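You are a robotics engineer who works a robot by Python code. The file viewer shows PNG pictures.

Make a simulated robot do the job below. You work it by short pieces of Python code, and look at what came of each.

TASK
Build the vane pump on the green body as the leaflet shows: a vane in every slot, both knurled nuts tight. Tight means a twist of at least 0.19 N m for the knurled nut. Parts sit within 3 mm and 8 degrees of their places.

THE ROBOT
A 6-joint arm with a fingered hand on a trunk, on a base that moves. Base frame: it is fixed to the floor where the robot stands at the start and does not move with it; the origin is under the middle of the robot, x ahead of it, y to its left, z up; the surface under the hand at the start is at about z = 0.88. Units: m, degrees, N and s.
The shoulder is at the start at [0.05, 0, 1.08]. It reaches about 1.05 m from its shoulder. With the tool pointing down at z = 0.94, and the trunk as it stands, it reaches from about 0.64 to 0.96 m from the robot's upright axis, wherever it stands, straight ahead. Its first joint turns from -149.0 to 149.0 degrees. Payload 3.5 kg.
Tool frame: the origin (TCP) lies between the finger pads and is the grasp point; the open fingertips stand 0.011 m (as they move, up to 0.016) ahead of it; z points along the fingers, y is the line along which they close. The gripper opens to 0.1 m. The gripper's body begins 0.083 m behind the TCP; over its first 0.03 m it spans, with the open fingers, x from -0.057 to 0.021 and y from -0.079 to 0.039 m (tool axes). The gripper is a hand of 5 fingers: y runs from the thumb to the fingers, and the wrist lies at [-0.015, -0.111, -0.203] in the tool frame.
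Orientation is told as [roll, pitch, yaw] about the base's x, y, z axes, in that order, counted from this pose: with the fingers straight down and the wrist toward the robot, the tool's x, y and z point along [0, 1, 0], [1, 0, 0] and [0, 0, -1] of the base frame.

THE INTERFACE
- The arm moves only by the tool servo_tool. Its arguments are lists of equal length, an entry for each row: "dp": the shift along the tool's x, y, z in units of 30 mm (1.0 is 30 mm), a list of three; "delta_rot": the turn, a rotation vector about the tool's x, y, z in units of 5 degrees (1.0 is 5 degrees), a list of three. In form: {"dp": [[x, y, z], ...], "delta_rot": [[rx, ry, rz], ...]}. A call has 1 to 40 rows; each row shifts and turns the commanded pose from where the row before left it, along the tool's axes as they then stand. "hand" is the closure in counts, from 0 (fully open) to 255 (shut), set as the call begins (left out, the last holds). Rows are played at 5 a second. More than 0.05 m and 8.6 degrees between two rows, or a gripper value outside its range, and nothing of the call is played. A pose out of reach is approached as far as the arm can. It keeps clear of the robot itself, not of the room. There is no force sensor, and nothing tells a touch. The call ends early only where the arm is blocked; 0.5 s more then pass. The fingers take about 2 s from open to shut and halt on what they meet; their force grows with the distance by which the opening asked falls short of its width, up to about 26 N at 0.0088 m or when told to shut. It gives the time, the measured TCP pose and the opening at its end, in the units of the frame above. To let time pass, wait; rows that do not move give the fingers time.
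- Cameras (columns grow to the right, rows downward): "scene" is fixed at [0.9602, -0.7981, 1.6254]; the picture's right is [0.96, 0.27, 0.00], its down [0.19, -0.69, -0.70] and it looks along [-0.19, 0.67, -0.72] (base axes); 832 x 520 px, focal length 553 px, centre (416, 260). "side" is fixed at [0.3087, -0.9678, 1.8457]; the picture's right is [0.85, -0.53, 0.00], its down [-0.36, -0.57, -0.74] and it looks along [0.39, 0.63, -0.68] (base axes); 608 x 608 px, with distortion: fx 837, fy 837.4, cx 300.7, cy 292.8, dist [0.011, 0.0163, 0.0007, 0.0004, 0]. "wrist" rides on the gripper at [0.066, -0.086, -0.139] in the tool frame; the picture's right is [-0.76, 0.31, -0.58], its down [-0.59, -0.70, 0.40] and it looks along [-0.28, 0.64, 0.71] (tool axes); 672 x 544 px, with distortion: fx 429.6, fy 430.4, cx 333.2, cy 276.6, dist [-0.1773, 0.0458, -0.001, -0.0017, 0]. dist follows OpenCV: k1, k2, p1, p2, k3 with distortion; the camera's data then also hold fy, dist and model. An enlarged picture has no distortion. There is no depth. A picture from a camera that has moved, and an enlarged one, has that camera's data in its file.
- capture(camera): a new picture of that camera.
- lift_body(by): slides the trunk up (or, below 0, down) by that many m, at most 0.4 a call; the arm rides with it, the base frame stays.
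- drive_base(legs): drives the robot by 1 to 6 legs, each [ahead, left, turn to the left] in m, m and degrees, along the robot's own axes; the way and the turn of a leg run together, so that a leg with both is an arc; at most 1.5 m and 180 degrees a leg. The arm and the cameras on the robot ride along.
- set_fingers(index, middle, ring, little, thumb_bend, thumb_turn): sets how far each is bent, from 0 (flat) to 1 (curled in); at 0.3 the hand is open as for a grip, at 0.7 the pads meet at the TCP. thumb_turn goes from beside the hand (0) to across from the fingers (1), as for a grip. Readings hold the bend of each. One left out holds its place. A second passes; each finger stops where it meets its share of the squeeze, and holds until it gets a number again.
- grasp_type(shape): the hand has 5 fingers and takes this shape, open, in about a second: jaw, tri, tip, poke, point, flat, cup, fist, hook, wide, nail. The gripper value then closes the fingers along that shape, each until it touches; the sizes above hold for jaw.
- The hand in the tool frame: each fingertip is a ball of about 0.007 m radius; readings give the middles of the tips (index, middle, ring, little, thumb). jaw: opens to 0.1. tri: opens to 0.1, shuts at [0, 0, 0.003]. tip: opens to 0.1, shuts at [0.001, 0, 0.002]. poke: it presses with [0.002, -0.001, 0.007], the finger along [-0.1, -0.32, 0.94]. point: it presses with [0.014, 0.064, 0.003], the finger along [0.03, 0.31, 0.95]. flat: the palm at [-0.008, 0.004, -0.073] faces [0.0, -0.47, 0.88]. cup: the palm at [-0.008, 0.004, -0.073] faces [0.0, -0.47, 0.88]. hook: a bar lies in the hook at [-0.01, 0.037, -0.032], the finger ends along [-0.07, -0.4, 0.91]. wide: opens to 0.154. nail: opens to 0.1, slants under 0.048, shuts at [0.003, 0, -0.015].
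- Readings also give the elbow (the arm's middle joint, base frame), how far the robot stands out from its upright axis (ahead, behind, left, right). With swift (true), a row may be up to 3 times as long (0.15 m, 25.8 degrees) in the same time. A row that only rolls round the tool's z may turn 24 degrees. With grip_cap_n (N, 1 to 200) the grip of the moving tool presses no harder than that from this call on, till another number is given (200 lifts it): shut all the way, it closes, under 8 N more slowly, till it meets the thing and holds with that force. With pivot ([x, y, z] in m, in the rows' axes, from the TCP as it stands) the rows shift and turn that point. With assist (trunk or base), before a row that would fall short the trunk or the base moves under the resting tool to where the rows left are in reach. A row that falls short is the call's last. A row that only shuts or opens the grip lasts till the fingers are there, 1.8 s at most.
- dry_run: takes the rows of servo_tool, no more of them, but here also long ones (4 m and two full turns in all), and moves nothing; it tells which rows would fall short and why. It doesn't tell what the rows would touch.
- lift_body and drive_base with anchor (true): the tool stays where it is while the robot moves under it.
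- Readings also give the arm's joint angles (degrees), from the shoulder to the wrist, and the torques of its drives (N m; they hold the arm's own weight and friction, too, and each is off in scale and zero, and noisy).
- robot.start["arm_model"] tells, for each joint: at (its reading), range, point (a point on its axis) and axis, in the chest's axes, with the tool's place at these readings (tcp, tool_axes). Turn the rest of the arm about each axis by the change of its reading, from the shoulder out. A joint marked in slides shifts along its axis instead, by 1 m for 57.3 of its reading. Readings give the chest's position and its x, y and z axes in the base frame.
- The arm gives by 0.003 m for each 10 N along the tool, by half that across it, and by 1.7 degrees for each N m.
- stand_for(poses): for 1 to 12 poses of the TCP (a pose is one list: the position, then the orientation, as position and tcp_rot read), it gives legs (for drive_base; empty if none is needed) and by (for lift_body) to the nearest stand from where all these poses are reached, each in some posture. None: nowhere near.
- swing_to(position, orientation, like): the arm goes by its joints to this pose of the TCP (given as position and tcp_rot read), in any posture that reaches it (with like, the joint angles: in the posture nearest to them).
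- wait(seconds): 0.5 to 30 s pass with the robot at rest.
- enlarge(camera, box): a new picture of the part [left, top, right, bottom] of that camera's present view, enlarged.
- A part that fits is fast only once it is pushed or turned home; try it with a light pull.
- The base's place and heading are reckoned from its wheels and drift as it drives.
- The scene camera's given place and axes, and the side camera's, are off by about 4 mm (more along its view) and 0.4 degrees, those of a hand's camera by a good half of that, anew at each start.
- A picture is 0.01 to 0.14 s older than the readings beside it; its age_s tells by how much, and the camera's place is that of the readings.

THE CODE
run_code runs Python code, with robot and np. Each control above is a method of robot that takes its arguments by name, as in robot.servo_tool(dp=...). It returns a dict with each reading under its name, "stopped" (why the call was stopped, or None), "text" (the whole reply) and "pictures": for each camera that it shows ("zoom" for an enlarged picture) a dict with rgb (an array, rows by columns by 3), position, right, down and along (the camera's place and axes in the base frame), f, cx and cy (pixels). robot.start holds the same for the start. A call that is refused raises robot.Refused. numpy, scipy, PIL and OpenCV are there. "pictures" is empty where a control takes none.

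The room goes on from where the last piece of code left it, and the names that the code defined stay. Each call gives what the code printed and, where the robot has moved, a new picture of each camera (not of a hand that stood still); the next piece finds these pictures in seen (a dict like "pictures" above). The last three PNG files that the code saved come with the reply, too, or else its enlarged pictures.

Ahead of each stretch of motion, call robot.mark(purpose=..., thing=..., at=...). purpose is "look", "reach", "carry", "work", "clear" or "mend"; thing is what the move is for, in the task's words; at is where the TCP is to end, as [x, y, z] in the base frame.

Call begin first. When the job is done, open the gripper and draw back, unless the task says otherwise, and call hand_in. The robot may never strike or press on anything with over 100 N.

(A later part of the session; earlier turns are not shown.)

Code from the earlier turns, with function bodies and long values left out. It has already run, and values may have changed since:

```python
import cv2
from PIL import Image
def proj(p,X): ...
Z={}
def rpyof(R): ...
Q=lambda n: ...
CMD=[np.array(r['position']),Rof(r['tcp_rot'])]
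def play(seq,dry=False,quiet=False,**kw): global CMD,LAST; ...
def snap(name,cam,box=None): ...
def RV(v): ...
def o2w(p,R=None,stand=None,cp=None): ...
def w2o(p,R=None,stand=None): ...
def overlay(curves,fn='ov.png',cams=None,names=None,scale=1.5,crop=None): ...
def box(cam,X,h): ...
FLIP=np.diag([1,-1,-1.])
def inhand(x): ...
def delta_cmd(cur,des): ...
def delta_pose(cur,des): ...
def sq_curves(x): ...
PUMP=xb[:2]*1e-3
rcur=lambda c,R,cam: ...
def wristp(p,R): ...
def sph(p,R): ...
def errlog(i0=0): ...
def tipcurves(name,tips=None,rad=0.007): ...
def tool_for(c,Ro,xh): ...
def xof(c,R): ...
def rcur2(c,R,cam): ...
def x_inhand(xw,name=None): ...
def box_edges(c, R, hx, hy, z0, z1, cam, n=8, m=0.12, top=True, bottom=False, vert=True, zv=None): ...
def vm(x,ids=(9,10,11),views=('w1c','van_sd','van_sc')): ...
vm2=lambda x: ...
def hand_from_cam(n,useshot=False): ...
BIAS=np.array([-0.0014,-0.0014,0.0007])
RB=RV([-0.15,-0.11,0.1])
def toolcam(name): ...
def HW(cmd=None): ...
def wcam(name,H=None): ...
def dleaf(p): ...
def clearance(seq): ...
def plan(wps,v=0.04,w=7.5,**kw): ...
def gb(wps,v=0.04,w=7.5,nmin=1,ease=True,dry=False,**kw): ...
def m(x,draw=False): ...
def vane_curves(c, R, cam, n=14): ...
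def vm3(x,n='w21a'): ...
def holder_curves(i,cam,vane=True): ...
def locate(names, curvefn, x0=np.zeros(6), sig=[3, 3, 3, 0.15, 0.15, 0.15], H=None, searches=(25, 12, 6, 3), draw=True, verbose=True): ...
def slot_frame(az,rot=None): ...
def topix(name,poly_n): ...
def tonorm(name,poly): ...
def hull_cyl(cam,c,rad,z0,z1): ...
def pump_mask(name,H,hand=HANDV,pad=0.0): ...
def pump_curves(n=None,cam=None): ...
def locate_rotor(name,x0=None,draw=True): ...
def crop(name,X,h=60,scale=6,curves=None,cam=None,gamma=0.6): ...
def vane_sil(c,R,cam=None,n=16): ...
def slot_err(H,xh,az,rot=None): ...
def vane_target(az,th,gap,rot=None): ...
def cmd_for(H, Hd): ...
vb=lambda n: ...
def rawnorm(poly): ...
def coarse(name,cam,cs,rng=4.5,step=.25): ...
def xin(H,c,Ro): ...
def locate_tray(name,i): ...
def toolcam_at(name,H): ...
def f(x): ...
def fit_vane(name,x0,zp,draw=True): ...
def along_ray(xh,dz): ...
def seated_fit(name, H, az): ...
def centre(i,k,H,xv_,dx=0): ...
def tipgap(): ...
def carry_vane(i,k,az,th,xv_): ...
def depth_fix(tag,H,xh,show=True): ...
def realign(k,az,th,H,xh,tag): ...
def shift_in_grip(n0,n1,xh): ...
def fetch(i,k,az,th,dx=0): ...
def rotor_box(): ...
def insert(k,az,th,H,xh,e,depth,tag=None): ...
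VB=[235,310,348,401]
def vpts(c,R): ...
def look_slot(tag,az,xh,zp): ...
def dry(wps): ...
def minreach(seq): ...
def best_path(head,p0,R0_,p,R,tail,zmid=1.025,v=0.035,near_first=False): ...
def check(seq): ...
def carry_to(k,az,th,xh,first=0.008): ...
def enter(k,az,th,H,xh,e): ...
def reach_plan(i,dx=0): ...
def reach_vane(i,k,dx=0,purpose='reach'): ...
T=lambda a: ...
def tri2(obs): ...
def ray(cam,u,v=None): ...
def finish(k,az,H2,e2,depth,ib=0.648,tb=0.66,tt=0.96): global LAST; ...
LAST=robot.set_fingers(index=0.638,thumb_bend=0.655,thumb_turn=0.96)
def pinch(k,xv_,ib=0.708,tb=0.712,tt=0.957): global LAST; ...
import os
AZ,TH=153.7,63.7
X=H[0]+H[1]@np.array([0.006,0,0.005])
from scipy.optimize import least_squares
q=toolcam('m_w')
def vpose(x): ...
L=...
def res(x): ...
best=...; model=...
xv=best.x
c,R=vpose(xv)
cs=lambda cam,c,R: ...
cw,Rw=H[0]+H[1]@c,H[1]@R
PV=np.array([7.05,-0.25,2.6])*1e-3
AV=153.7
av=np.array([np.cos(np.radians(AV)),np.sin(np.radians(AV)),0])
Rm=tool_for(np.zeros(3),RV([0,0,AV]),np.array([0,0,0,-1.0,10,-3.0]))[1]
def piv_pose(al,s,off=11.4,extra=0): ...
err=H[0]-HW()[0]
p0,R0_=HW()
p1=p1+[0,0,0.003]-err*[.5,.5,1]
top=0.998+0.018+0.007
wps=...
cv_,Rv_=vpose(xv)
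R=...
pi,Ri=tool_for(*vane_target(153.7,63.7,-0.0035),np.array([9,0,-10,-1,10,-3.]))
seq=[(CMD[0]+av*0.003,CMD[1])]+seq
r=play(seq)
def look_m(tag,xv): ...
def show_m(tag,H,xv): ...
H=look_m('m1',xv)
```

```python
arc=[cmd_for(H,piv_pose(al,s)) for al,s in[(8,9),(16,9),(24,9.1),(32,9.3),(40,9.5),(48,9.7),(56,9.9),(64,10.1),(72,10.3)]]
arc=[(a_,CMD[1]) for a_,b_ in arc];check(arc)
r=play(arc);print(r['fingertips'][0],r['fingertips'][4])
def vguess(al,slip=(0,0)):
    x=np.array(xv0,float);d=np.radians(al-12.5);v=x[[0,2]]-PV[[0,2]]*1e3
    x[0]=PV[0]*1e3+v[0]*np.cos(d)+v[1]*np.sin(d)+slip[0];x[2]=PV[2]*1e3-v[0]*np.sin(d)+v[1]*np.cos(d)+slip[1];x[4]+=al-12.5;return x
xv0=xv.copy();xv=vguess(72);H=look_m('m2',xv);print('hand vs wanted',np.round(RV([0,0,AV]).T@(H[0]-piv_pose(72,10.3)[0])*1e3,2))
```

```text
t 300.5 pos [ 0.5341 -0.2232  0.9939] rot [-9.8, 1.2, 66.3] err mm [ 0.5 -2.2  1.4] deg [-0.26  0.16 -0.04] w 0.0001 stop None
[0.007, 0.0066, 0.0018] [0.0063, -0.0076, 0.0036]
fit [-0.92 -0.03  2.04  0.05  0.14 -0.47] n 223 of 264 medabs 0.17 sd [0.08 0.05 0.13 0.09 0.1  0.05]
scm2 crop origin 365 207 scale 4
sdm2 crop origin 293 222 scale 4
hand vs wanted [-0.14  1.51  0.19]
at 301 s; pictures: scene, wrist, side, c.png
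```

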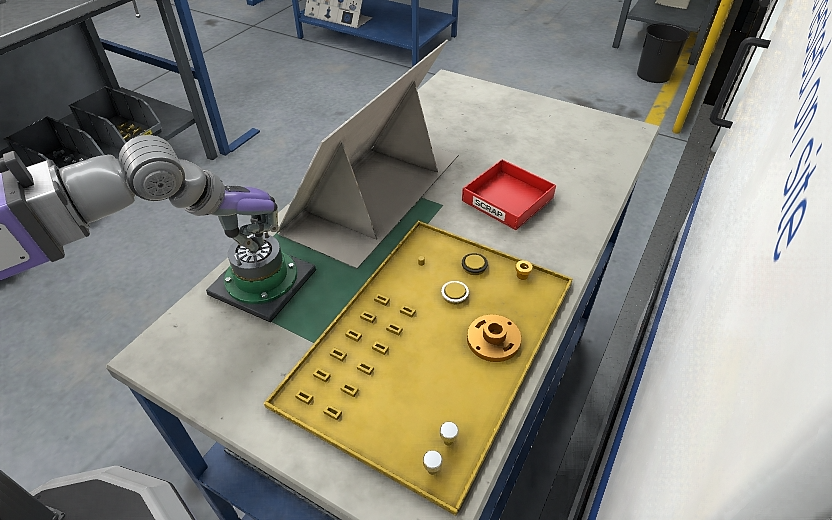

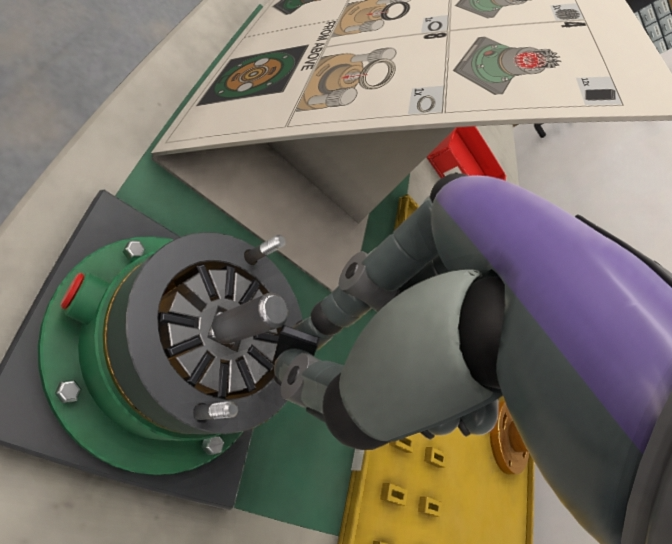

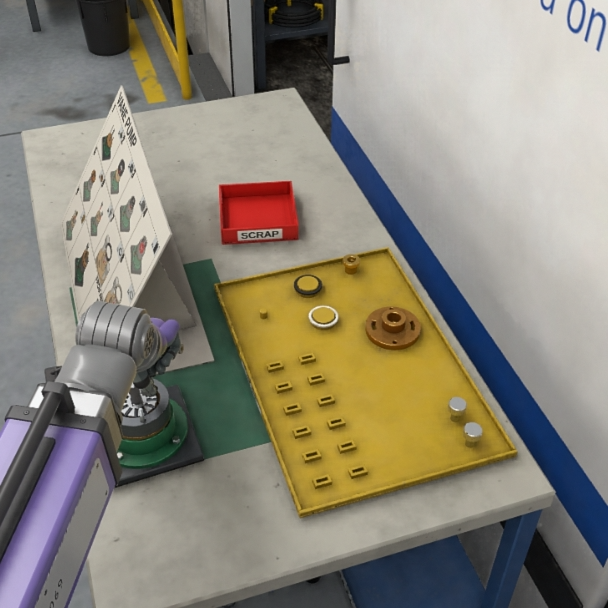

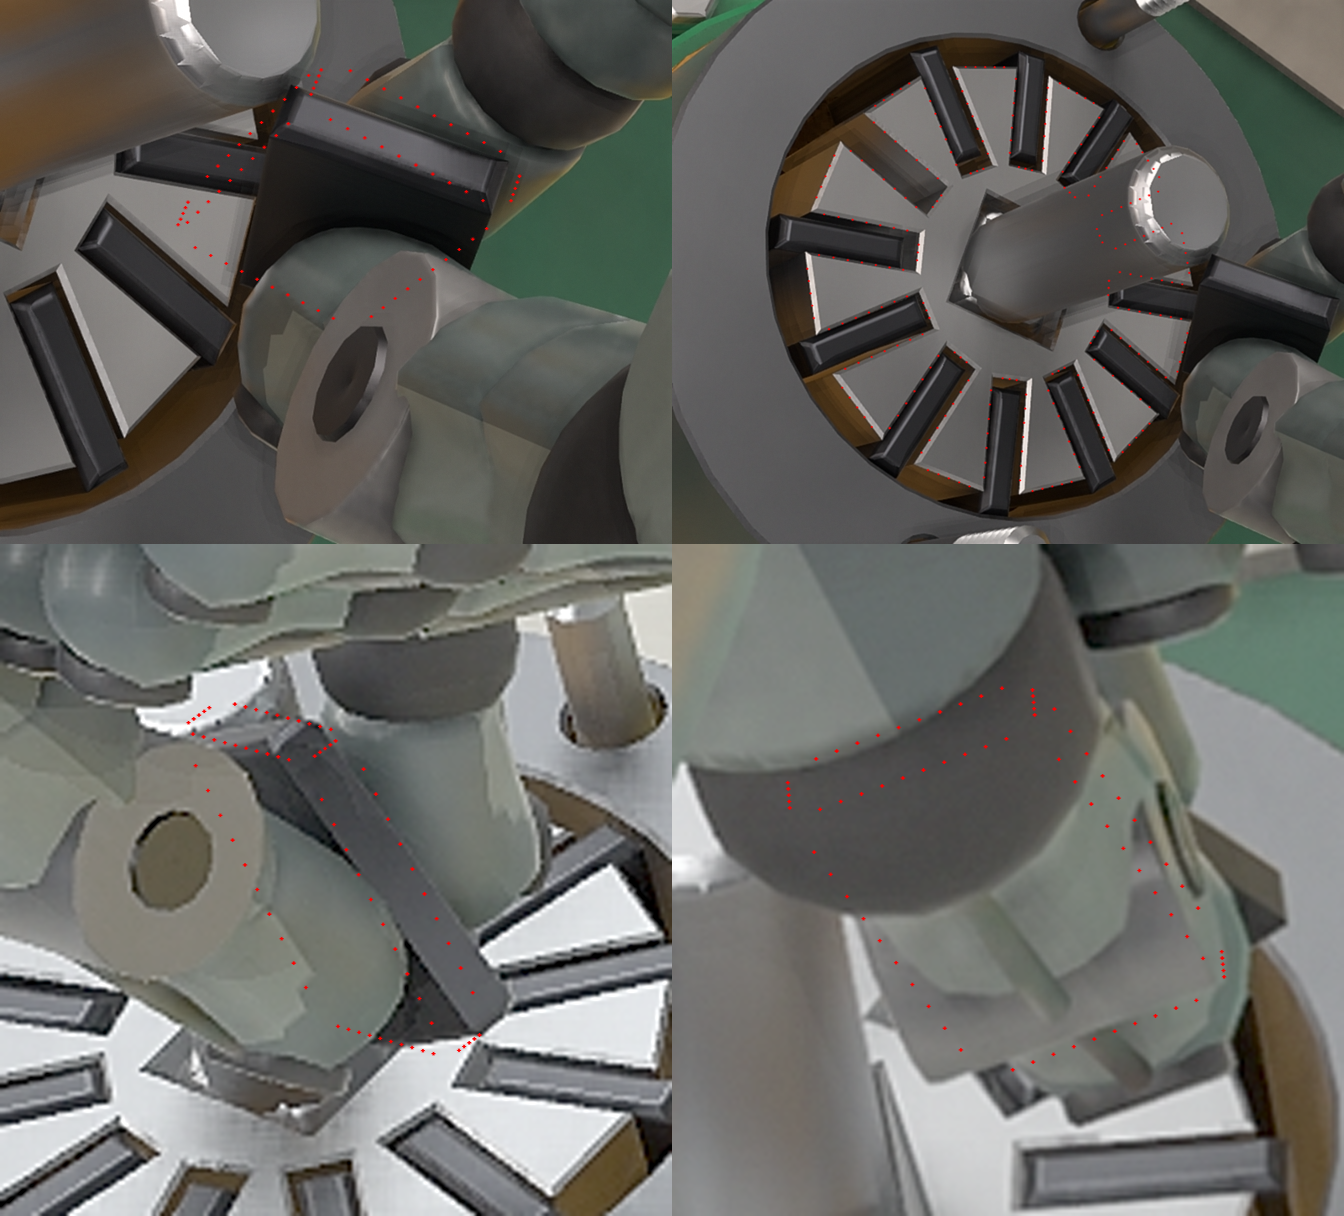

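```python
def fit_lines(name,L,x0,yp):
    q=toolcam(name)
    def model(x):
        c,R=vpose(x);T=lambda p:c+np.array(p)*1e-3@R.T;hx,hy,hz=7.45,1.92,12.55;ch=0.75
        return {'end_far':T([[-hx,-hy,hz-ch],[hx,-hy,hz-ch]]),'low_near':T([[hx,hy,hz],[hx,hy,-hz]]),'low_far':T([[hx,-hy,hz],[hx,-hy,-hz]]),'up_far':T([[-hx,-hy,hz],[-hx,-hy,-hz]]),'up_near':T([[-hx,hy,hz],[-hx,hy,-hz]]),'end_low':T([[hx,-hy,hz-ch],[hx,hy,hz-ch]]),'end_up':T([[-hx,-hy,hz-ch],[-hx,hy,hz-ch]]),'end_near':T([[-hx,hy,hz-ch],[hx,hy,hz-ch]]),'bot_near':T([[-hx,hy,-hz+ch],[hx,hy,-hz+ch]])}
    def res(x):
        m=model(x);o=[]
        for n,pts in L:
            a,b=proj(q,m[n]);d=(b-a)/np.linalg.norm(b-a);o+=[np.cross(np.r_[d,0],np.r_[np.array(p)-a,0])[2] for p in pts]
        c,R=vpose(x);n=R[:,1];yc=-((np.array([0.007,0,0.0026])-c)@n)/n[1]
        return np.r_[o,(yc*1e3-yp)/0.15,(x[3]-x0[3])/3,(x[5]-x0[5])/3]
    s=least_squares(res,x0);print(np.round(s.x,2),np.round(s.fun,1));c,R=vpose(s.x)
    print('corners',[np.round(c*1e3+R@[a,0,b],1) for a in(7.45,-7.45) for b in(12.55,-12.55)],'pinch in vane',np.round(R.T@(PV-c)*1e3,1));return s.x
L=[('end_far',[(300,88),(400,124),(505,163)]),('end_near',[(280,138),(385,172),(486,208)]),('low_near',[(271,145),(257,212),(243,280)]),('end_low',[(295,90),(275,130)]),('end_up',[(508,168),(493,205)]),('up_near',[(490,215),(476,268)])]
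xv=fit_lines('mam2',L,vguess(52),-0.5);show_m('m2',H,xv)
c,R=vpose(xv);cw,Rw=H[0]+H[1]@c,H[1]@R
for a in(7.45,-7.45):
    for b in(11.8,-11.8): print(a,b,np.round(RV([0,0,AV]).T@(cw+Rw@np.array([a,0,b])*1e-3-np.r_[PUMP,0.998])*1e3,1))
print('pivot',np.round(RV([0,0,AV]).T@(H[0]+H[1]@PV-np.r_[PUMP,0.998])*1e3,1),np.round(RV([0,0,AV]).T@Rw,2))
```

```text
[  7.84  -0.75   4.11   1.03 -25.19  -2.48] [ 0.9  0.3 -1.5 -1.8  1.2  1.   1.3  1.2  0.9 -1.5  1.2 -0.9  1.1  0.6 -4.  -1.2  0.7  0.3]
corners [array([19.9, -1.1, -4.1]), array([ 9.2, -1.1, 18.6]), array([  6.4,  -0.4, -10.4]), array([-4.2, -0.4, 12.3])] pinch in vane [-1.4 -0.4  1. ]
scm2 crop origin 371 214 scale 4
sdm2 crop origin 307 223 scale 4
7.45 11.8 [-7.2  2.8 -2.8]
7.45 -11.8 [-20.7   2.5 -22.1]
-7.45 11.8 [-19.3   1.5   5.7]
-7.45 -11.8 [-32.9   1.2 -13.6]
pivot [-20.5   1.5  -6.6] [[ 0.81 -0.08  0.57]
 [ 0.09  1.    0.01]
 [-0.57  0.04  0.82]]
at 301 s; pictures: c.png
```

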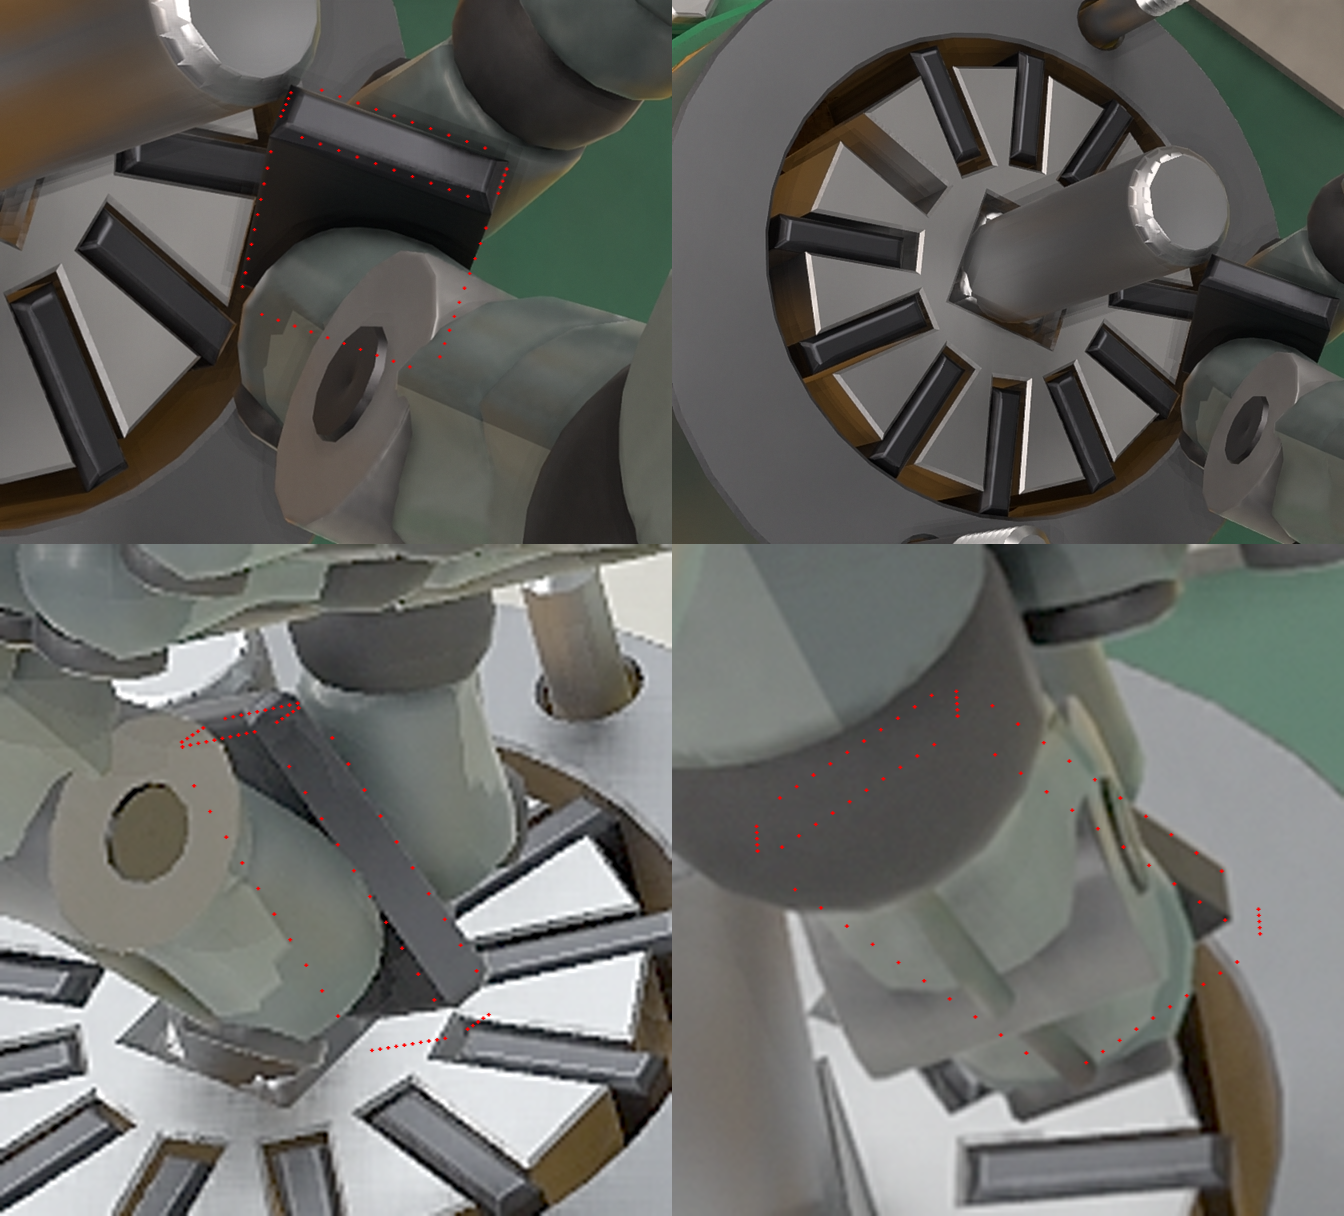

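```python
A_=RV([0,0,AV]);c0=CMD[0].copy()
st=[(-0.8,-2,0.6),(0,-2,0.2),(0.8,-2,-1.8),(1.8,-2,-3.7),(3.0,-2,-5.4),(4.3,-2,-6.9),(5.6,-2,-8.1),(6.7,-2,-8.9)]
arc=[(c0+A_@np.array(s_)*1e-3,CMD[1]) for s_ in st];check(arc)
r=play(arc);print(r['fingertips'][0],r['fingertips'][4])
xg=xv.copy();xg[:3]=[6.3,-0.7,4.5];xg[4]=8;H=look_m('m3',xg)
print('pivot',np.round(RV([0,0,AV]).T@(H[0]+H[1]@PV-np.r_[PUMP,0.998])*1e3,1))
```

```text
t 302.4 pos [ 0.5266 -0.2165  0.9853] rot [-9.9, 1.1, 66.3] err mm [-1.9 -0.3  1.7] deg [-0.21  0.02 -0.04] w 0.0001 stop None
[0.007, 0.0047, 0.001] [0.0062, -0.0057, 0.002]
fit [-0.34  0.37  1.96  0.04  0.09 -0.5 ] n 204 of 264 medabs 0.17 sd [0.07 0.04 0.12 0.09 0.1  0.05]
scm3 crop origin 375 224 scale 4
sdm3 crop origin 292 242 scale 4
pivot [-14.2  -1.1 -15.6]
at 302 s; pictures: scene, wrist, side, c.png
```

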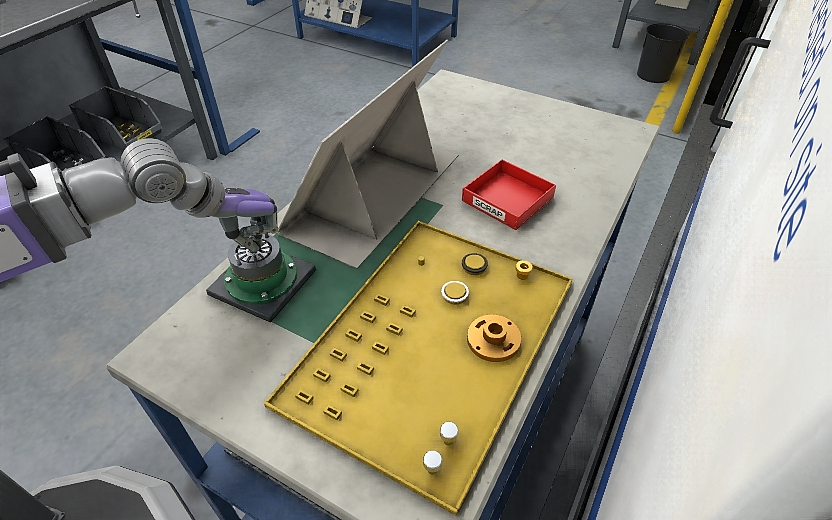

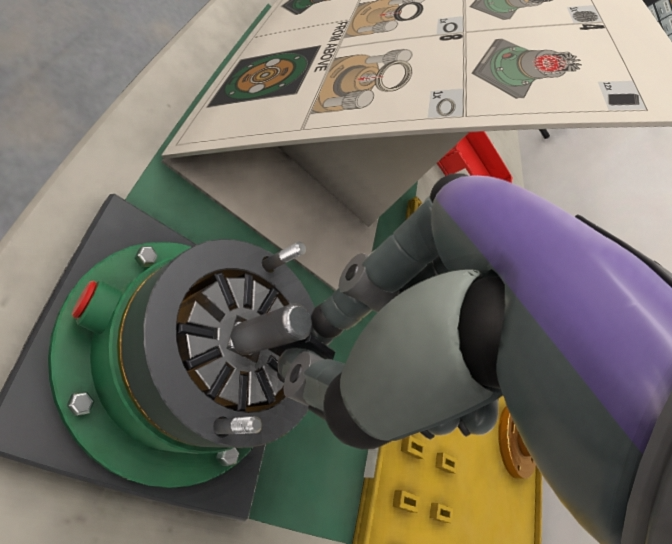

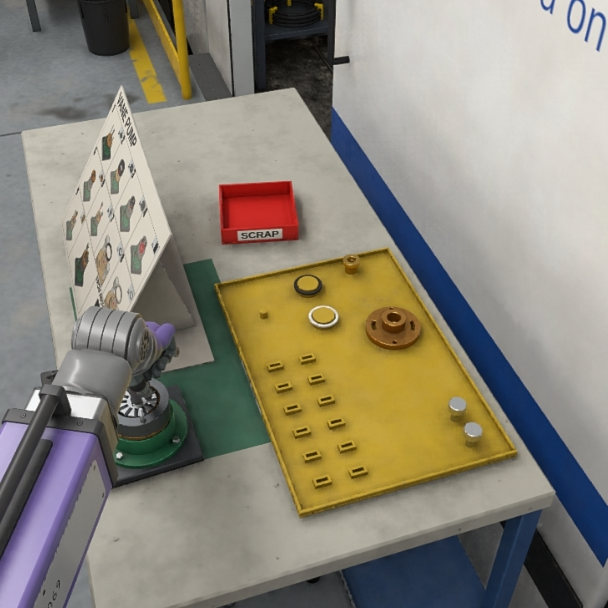

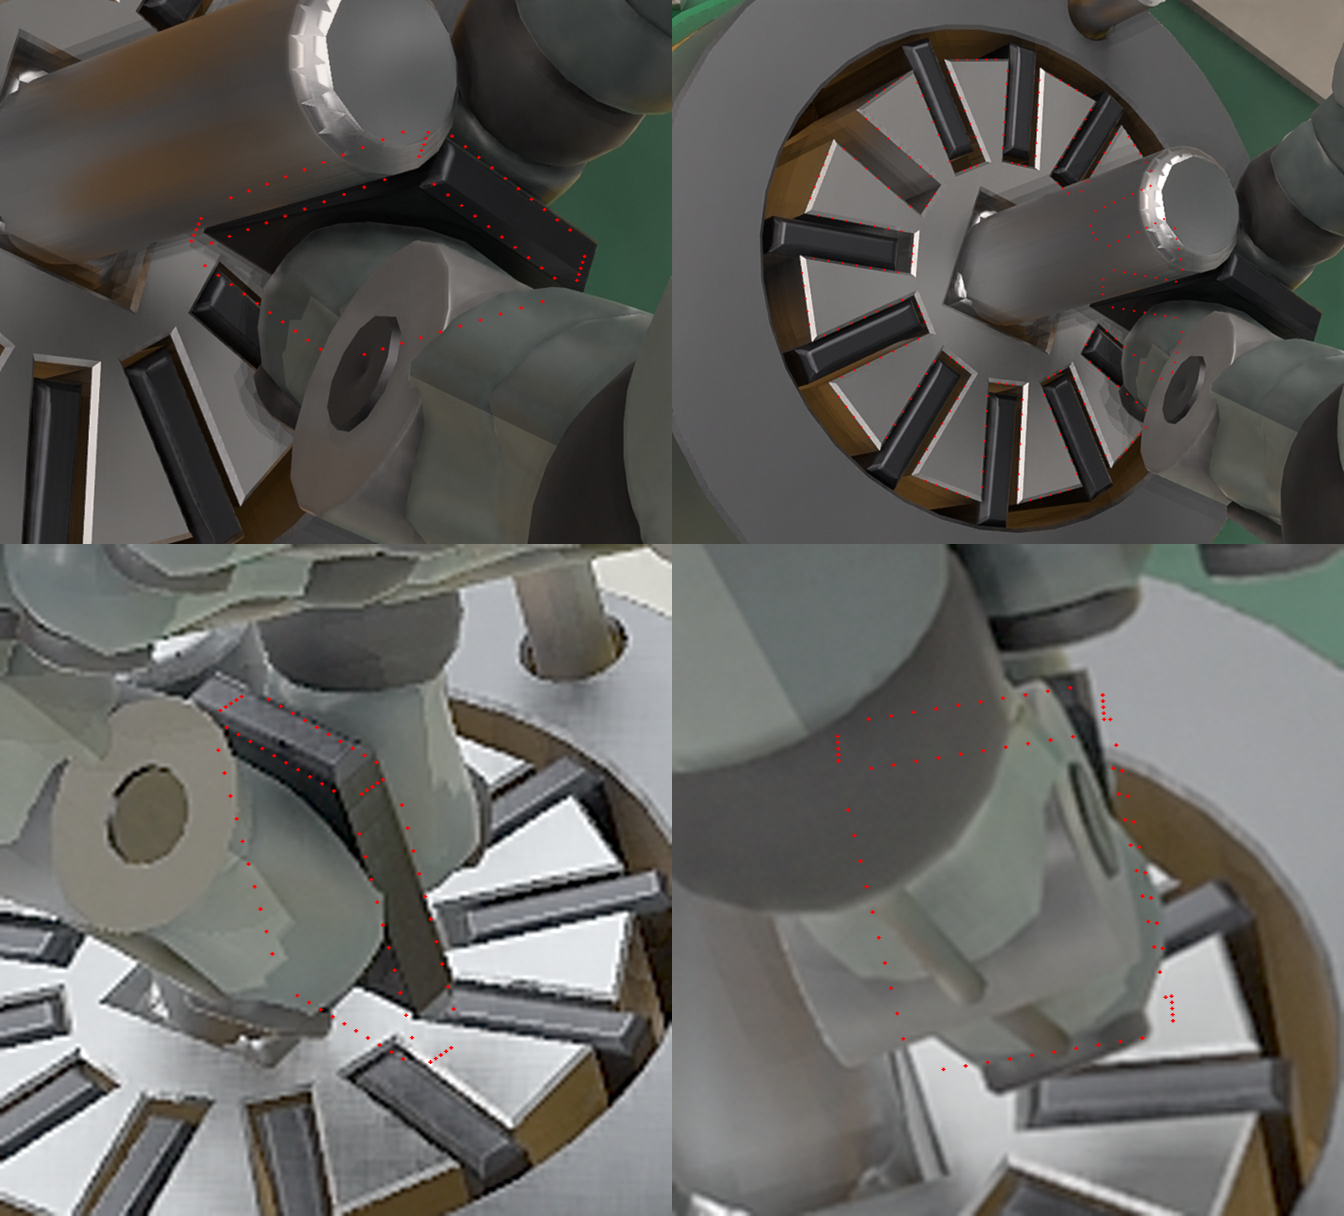

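```python
n='scm3';im=crop(n,H[0]+H[1]@PV,70,7);Image.fromarray(im).save('d.png')
im=(255*(Z['mam3']['rgb']/255.)**0.55).astype(np.uint8);Image.fromarray(cv2.resize(im,None,fx=2,fy=2,interpolation=cv2.INTER_CUBIC)).save('c.png');print(LAST['text'])
```

```text
scm3 crop origin 387 231 scale 7
time_s: 302.4
position: [0.5266, -0.2165, 0.9853]
tcp_rot: [-9.9, 1.1, 66.3]
grip_width: 0.0001
shape: fingers
bend: [0.71, 1.0, 0.99, 1.0, 0.71, 0.99]
fingertips: [[0.007, 0.0047, 0.001], [-0.0094, -0.0189, -0.0447], [-0.0233, -0.0223, -0.049], [-0.0323, -0.0184, -0.0562], [0.0062, -0.0057, 0.002]]
joint angles: [-49.4, 92.3, 0.0, 0.9, 3.6, -55.3, -22.4]
joint torques: [-0.83, 13.91, -1.27, -0.04, 0.77, 0.54, 0.0]
elbow: [0.4004, -0.3812, 1.1841]
joints allow a turn about the tool's z of: [140.0, -110.0]
trunk travel left (down, up): [-0.666, 0.044]
robot x, y, heading: [0.0866, -0.6778, -1.0]
stands out: [0.485, 0.348, 0.518, 0.31]
chest position: [0.0864, -0.6759, 1.1705]
chest axes: [[0.9998, -0.0191, -0.0004], [0.0191, 0.9998, -0.0015], [0.0005, 0.0015, 1.0]]
at 302 s; pictures: d.png, c.png
```

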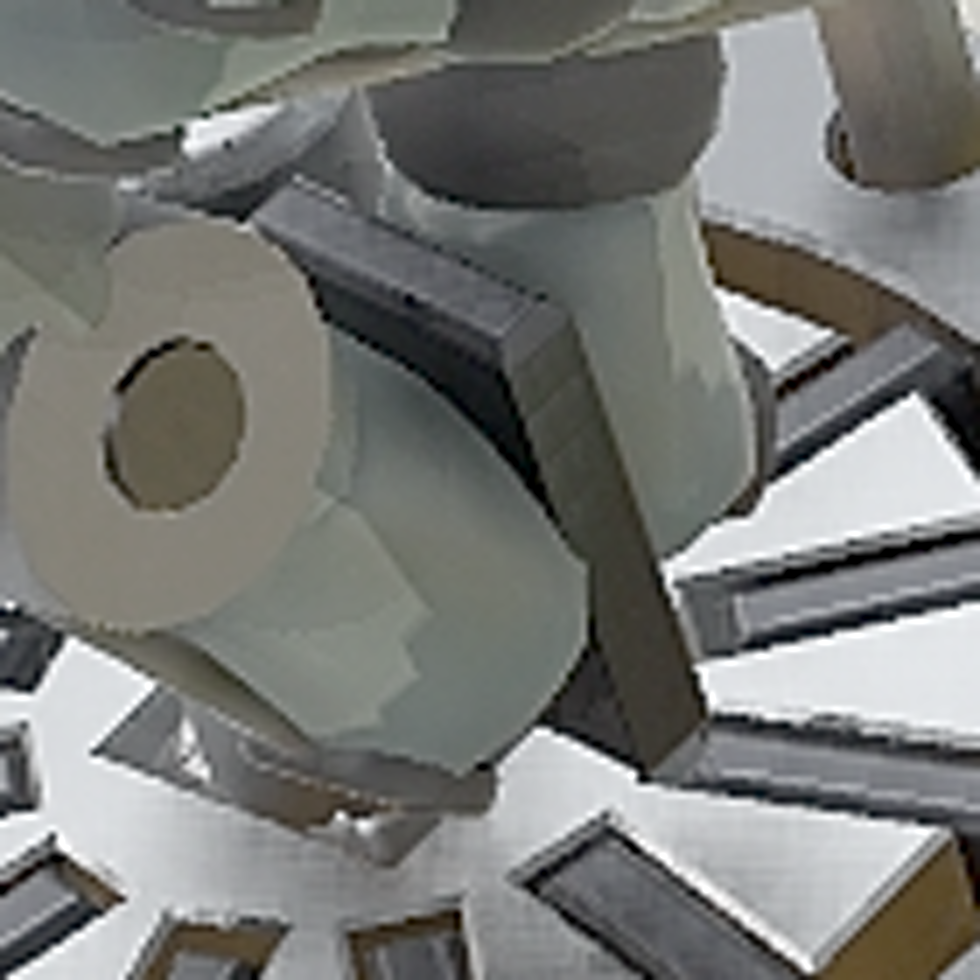

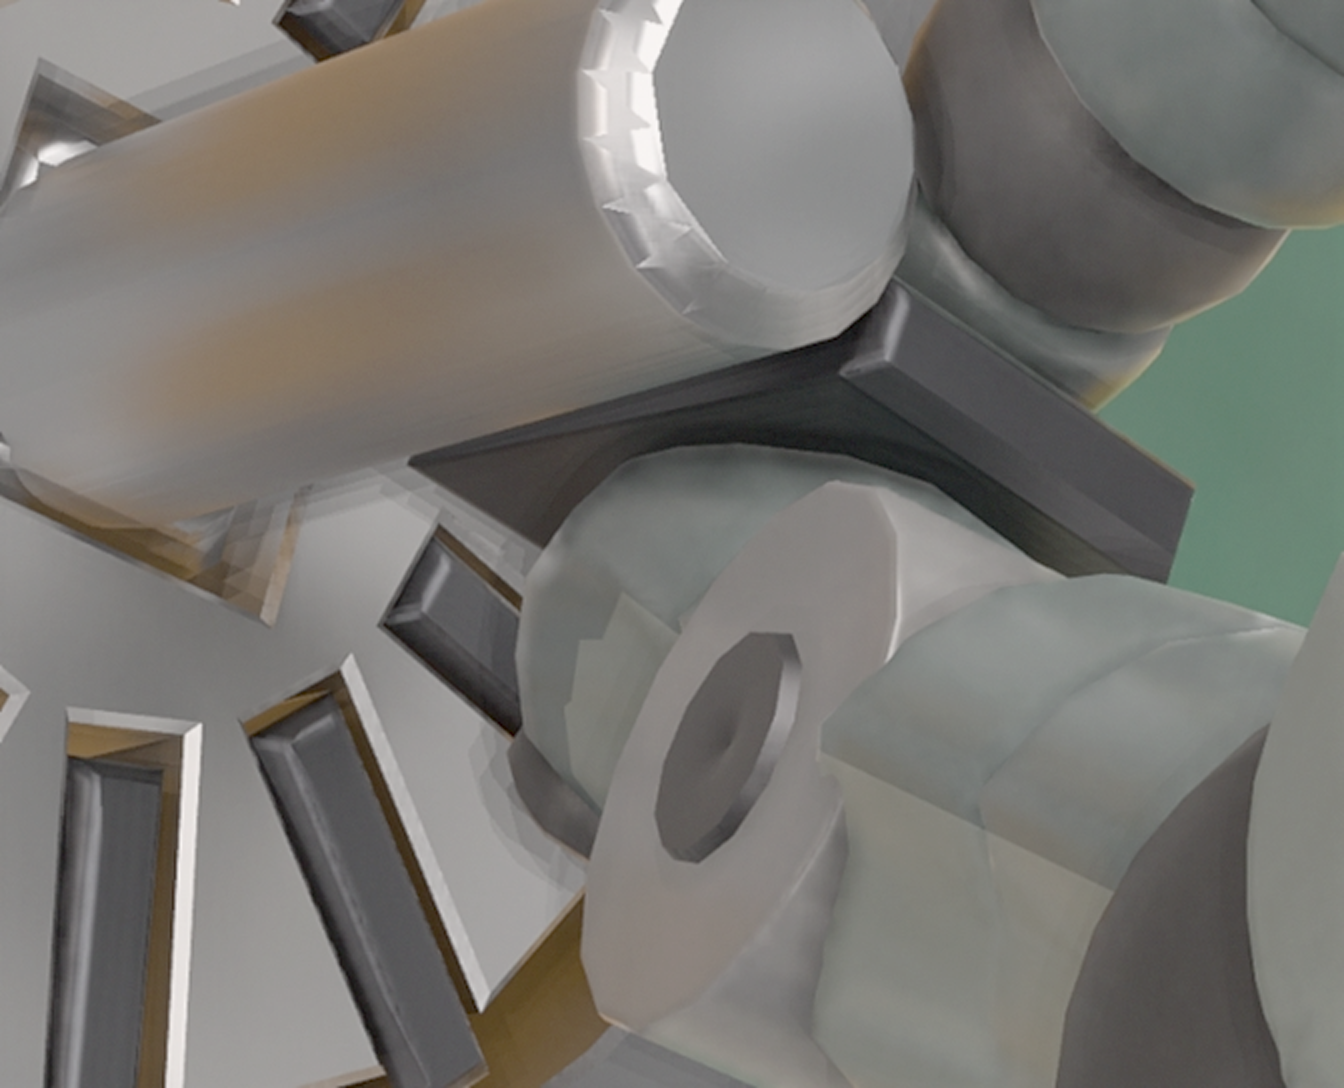

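```python
def vlines(c,R):
    T=lambda p:c+np.array(p)*1e-3@R.T;hx,hy,hz=7.45,1.92,12.55;ch=0.75;z=hz-ch
    return {'end_far':T([[-hx,-hy,z],[hx,-hy,z]]),'low_near':T([[hx,hy,hz],[hx,hy,-hz]]),'low_far':T([[hx,-hy,hz],[hx,-hy,-hz]]),'up_far':T([[-hx,-hy,hz],[-hx,-hy,-hz]]),'up_near':T([[-hx,hy,hz],[-hx,hy,-hz]]),'end_low':T([[hx,-hy,z],[hx,hy,z]]),'end_up':T([[-hx,-hy,z],[-hx,hy,z]]),'end_near':T([[-hx,hy,z],[hx,hy,z]]),'bot_near':T([[-hx,hy,-z],[hx,hy,-z]]),'bot_up':T([[-hx,-hy,-z],[-hx,hy,-z]])}
def fit_multi(obs,x0,H,yp=None):
    def res(x):
        c,R=vpose(x);o=[]
        for name,wt,L in obs:
            if Z[name]['cam']=='wrist': q=toolcam(name);m=vlines(c,R)
            else: q=Q(name);m=vlines(H[0]+H[1]@c,H[1]@R)
            for n,pts in L:
                a,b=proj(q,m[n]);d=(b-a)/np.linalg.norm(b-a);o+=[wt*np.cross(np.r_[d,0],np.r_[np.array(p)-a,0])[2] for p in pts]
        if yp is not None:
            n=R[:,1];yc=-((np.array([0.007,0,0.002])-c)@n)/n[1];o.append((yc*1e3-yp)/0.5)
        return np.array(o)
    s=least_squares(res,x0);print(np.round(s.x,2),np.round(s.fun,1));c,R=vpose(s.x)
    print('corners',[np.round(c*1e3+R@[a,0,b],1) for a in(7.45,-7.45) for b in(12.55,-12.55)]);return s.x
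h2=lambda L:[(n,[np.array(p)/2 for p in pts]) for n,pts in L]
s7=lambda L:[(n,[np.array(p)/7+[387,231] for p in pts]) for n,pts in L]
Lw=h2([('end_far',[(905,283),(1050,385),(1190,485)]),('end_up',[(1192,495),(1170,575)]),('end_near',[(845,378),(975,465),(1130,572)]),('bot_near',[(412,465),(535,545)]),('low_near',[(420,462),(620,420),(835,372)])])
Ls=s7([('up_far',[(577,330),(645,530),(705,715)]),('up_near',[(508,385),(575,575),(640,765)]),('bot_up',[(648,778),(705,728)]),('end_up',[(507,378),(570,322)]),('bot_near',[(545,728),(635,775)])])
xv=fit_multi([('mam3',1,Lw),('scm3',2,Ls)],xg,H,-0.5);show_m('m3',H,xv)
c,R=vpose(xv);print(np.round(RV([0,0,AV]).T@H[1]@R,3))
```

```text
[ 6.74 -1.    1.78 -5.12 10.31 -6.47] [ 1.1  0.6 -0.5  0.3 -0.6 -1.1 -0.6 -1.5  0.  -1.1 -0.4 -0.3  1.3 -0.8 -0.5  0.6 -0.7 -0.8 -0.3  0.9  0.5  0.  -0.   1.4  1.1 -1. ]
corners [array([ 11.8,  -2.8, -11.8]), array([16.3, -1.1, 12.8]), array([-2.8, -0.9, -9.3]), array([ 1.7,  0.8, 15.4])]
scm3 crop origin 370 216 scale 4
sdm3 crop origin 286 236 scale 4
[[ 0.986 -0.168 -0.009]
 [ 0.168  0.985  0.05 ]
 [-0.    -0.051  0.999]]
at 302 s; pictures: c.png
```

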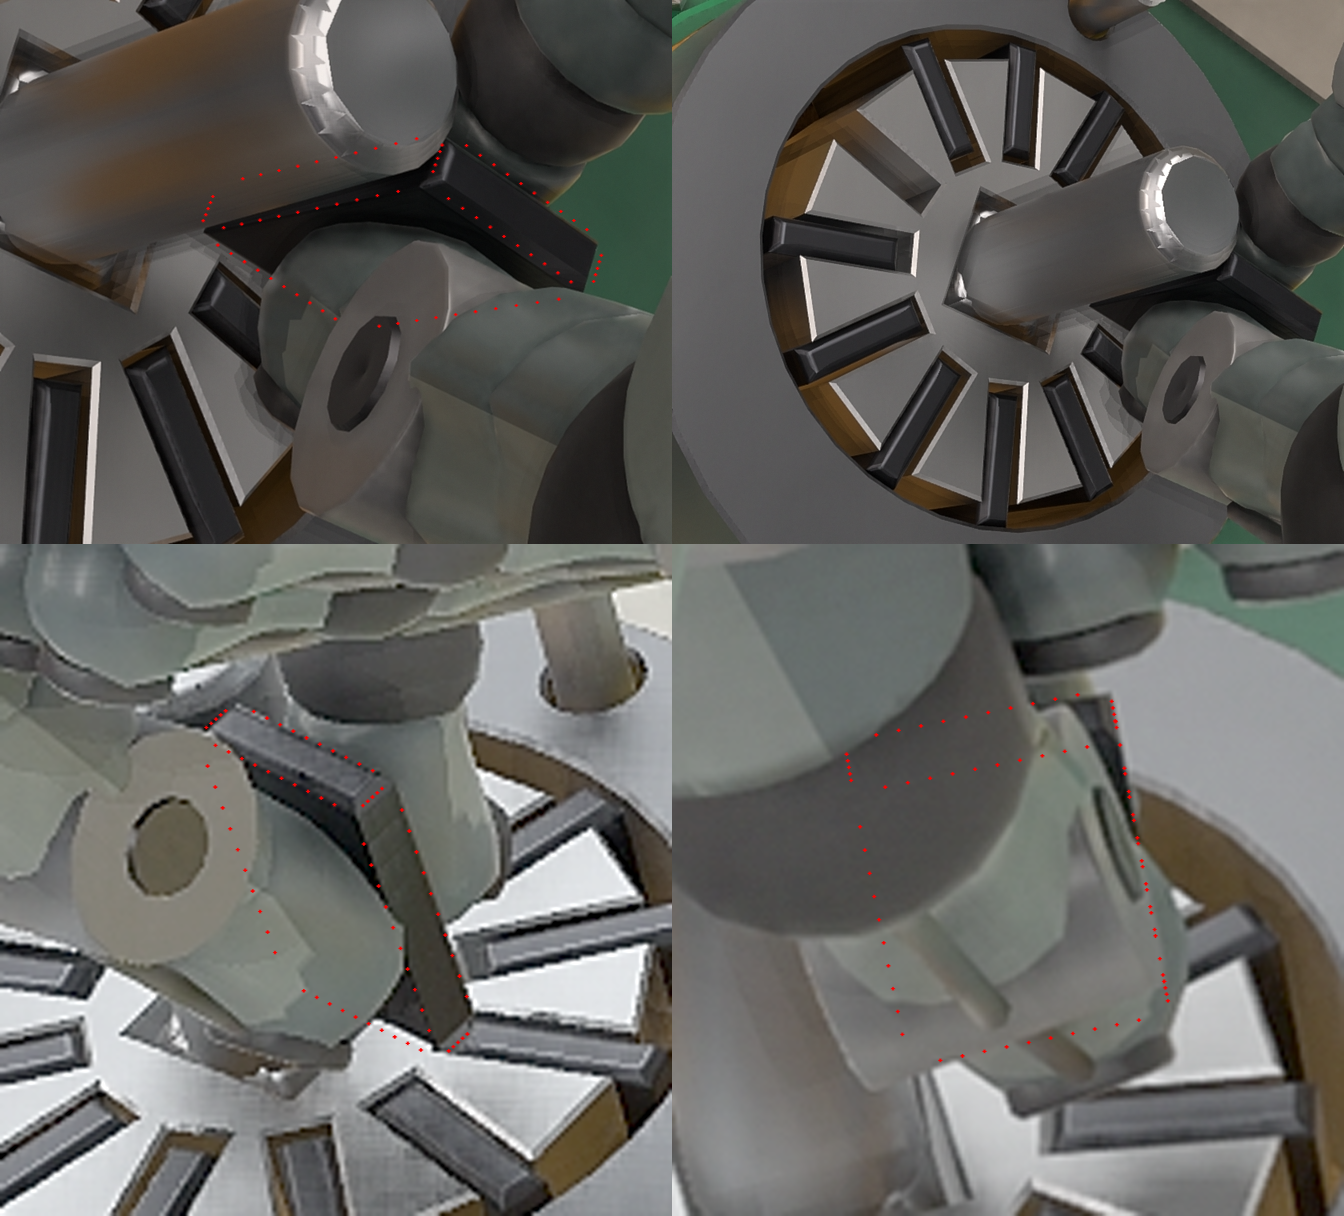

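```python
def to_xh(xv):
    c,R=vpose(xv);ct=c+R@[0,0,0.01255]
    s=least_squares(lambda a:(inhand(np.r_[0,0,0,a])[1]-R).ravel(),[xv[3],xv[4],-xv[5]]);return np.r_[ct*1e3,s.x]
xh=to_xh(xv);print(xh)
err=H[0]-HW()[0];p0,R0_=HW();p1,R1=tool_for(*vane_target(AZ,TH,0.004),xh);p1=p1-err
top=0.998+0.0155+0.007-err[2]
wps=[(p0-av*0.003,R0_),(p0*[1,1,0]-av*0.004+[0,0,top-0.002],R0_),((p0*0.8+p1*0.2)*[1,1,0]+[0,0,top+0.003],R0_),(p1*[1,1,0]+av*0.001+[0,0,top+0.003],R1),(p1*[1,1,0]+av*0.001+[0,0,top-0.008],R1),(p1,R1)]
seq=[(CMD[0]-av*0.003,CMD[1])]+plan(wps,v=0.011,w=4);seq+=[seq[-1]]
cv_,Rv_=vpose(xv);dm=[]
for p,R in seq:
    p,R=o2w(p+BIAS,RB@R);p=p+err;pts=np.array([p+R@(cv_+Rv_@np.array([a,0,b])*1e-3) for a in(7.45,0,-7.45) for b in np.linspace(-12.55,12.55,26)])
    dm.append(np.hypot(np.maximum(np.linalg.norm(pts[:,:2]-PUMP,axis=1)-0.00674,0),np.maximum(pts[:,2]-0.998,0)).min()*1e3)
print(np.round(dm,1),minreach(seq),clearance(seq));assert min(dm)>2;check(seq)
robot.mark(purpose='mend',thing='vane 12',at=w2o(p1).tolist())
r=play(seq);print(r['fingertips'][0],r['fingertips'][4])
H,xh,e=look_slot('12c',AZ,xh,xh[2]);print(depth_fix('12c',H,xh),xh)
```

```text
[  4.5124  -1.8472 -10.538   -3.9063  10.2508   6.9287]
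[ 3.2  3.6  4.1  4.2  7.4 10.  10.1 10.1 13.3  8.9  8.8  8.4  8.   7.9  7.9] 0.4979690512275222 (np.float64(0.04639259928374203), (13, 4))
t 305.7 pos [ 0.4948 -0.2018  0.9812] rot [-10.2, 3.9, 56.7] err mm [-0.4 -0.1  1.9] deg [-0.13 -0.05  0.29] w 0.0001 stop None
[0.007, 0.0047, 0.001] [0.0062, -0.0057, 0.002]
fit [-0.1   1.05  2.08 -0.   -0.03 -0.3 ] n 95 of 264 medabs 0.45 sd [0.15 0.06 0.22 0.13 0.13 0.12]
fit [  5.86  -1.97 -10.59  -3.98   7.25   7.25] n 66 of 75 medabs 0.32 sd [0.08 0.1  0.14 0.13 0.16 0.26]
  y at the pinch -1.05
vane bottom vs slot: radial 0.11 across -0.66 gap 3.97 | yaw 0.14 lean radial 3.01 across -0.30
sc12c crop origin 305 151 scale 6
sd12c crop origin 143 239 scale 6
  depth: scene 1.8 (904/330) side -0.4 (851/331) both -0.4
(np.float64(-0.40000000000000036), np.float64(1.7274894433475096)) [  5.8578  -1.9673 -10.5899  -3.9791   7.2459   7.2462]
at 306 s; pictures: scene, wrist, side, c.png
```

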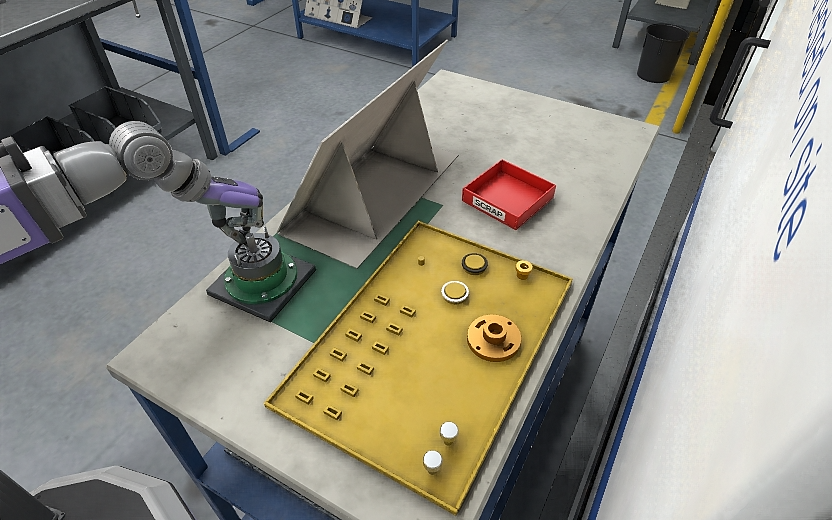

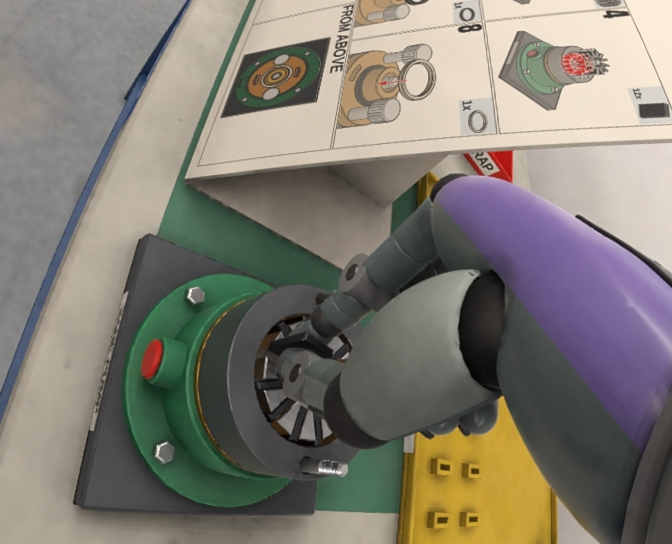

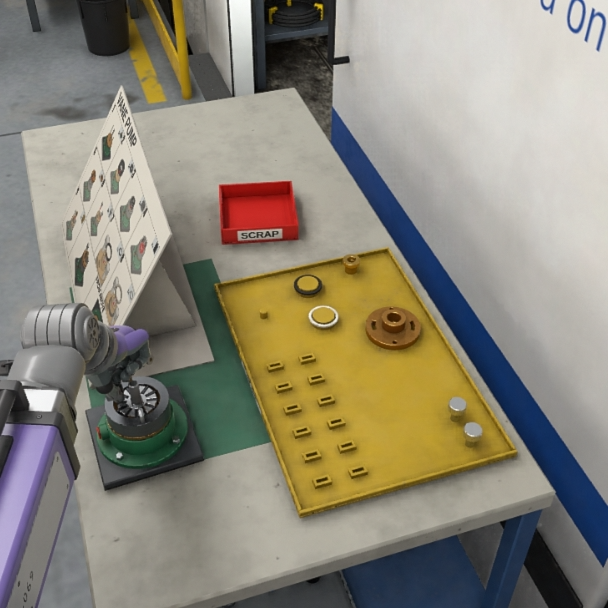

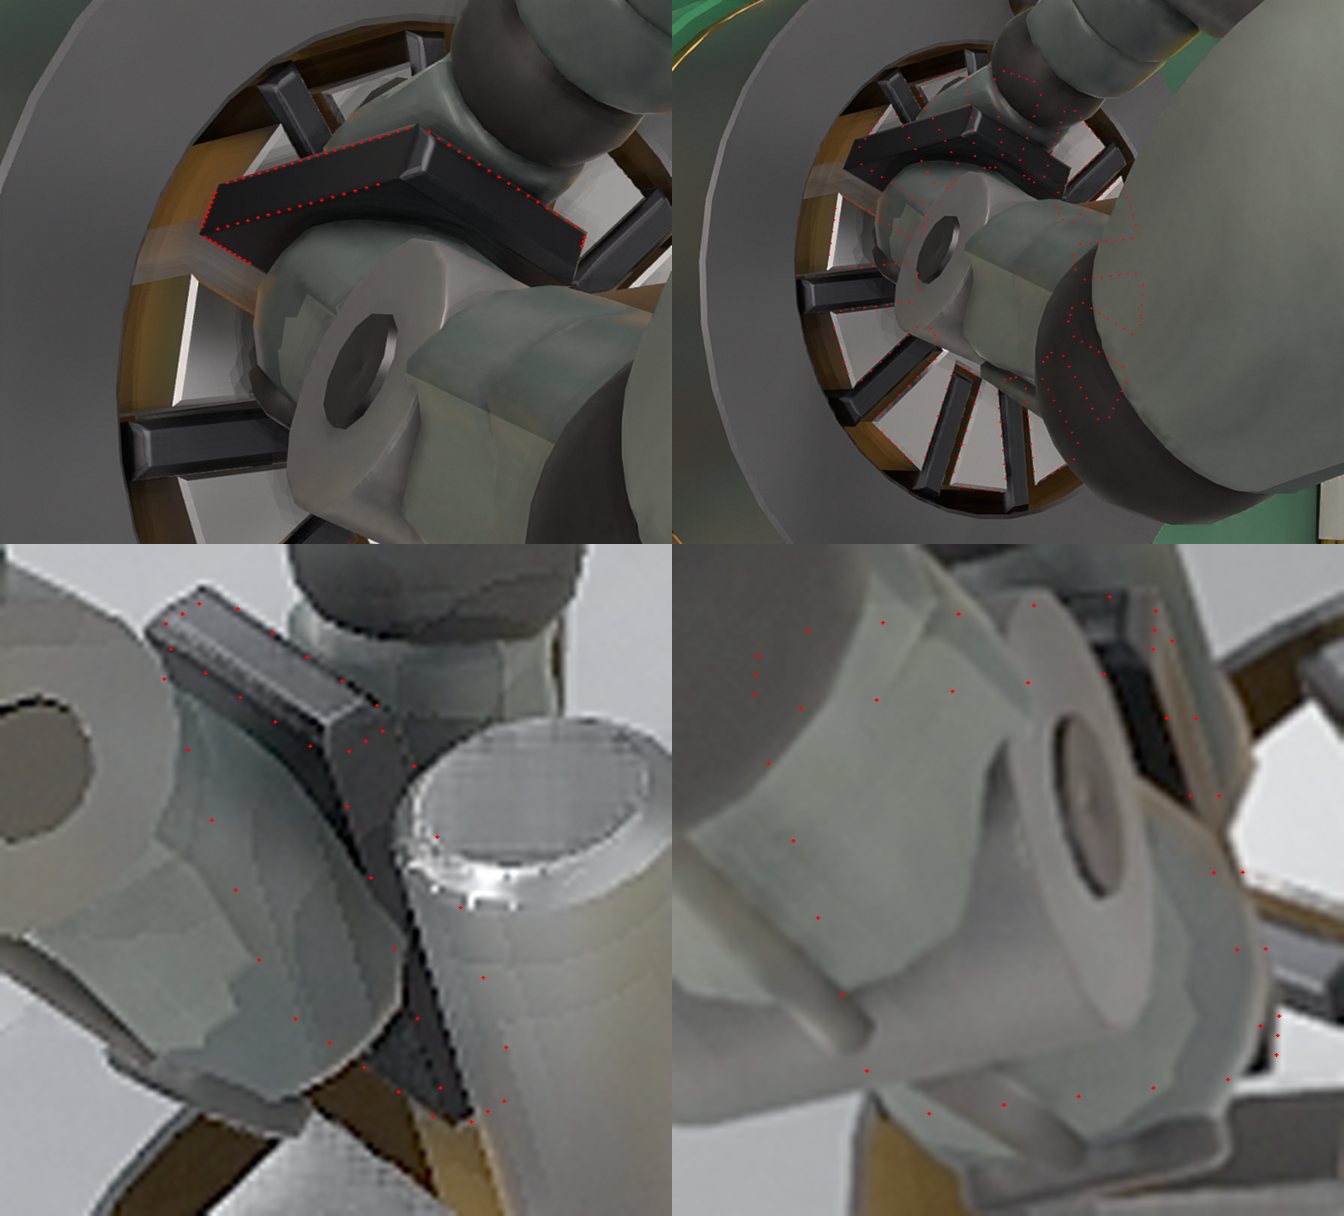

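```python
Xn,rs=tri2([('sc12c',(305+300/6,151+589/6)),('sd12c',(143+554/6,239+606/6))]);print(rs,(Xn[2]-0.9626)*1e3,np.round(H[1].T@(Xn-H[0])*1e3,1))
Hd=tool_for(*vane_target(AZ,TH,0),xh)
for t in(LAST['fingertips'][0],LAST['fingertips'][4]): print('ball bottom over the rotor at zero gap',((Hd[0]+Hd[1]@np.array(t))[2]-0.9626-0.007)*1e3)
print('nail',((Hd[0]+Hd[1]@H[1].T@(Xn-H[0]))[2]-0.9626)*1e3)
for d in(-6.7,0,6.7): print('shaft top at 3 mm feed',np.round(Hd[1].T@(np.r_[PUMP,0.998]+av*d*1e-3-Hd[0]+[0,0,0.003])*1e3,1))
```

```text
[np.float64(0.1), np.float64(0.1)] 9.560543662670561 [ 0.6 -8.8 10.6]
ball bottom over the rotor at zero gap 5.990786865775261
ball bottom over the rotor at zero gap 5.821752207722192
nail 5.188034979363931
shaft top at 3 mm feed [-24.1   1.2 -20.5]
shaft top at 3 mm feed [-17.5   0.4 -21.3]
shaft top at 3 mm feed [-10.9  -0.5 -22. ]
at 306 s; pictures: none, as the robot has not moved
```

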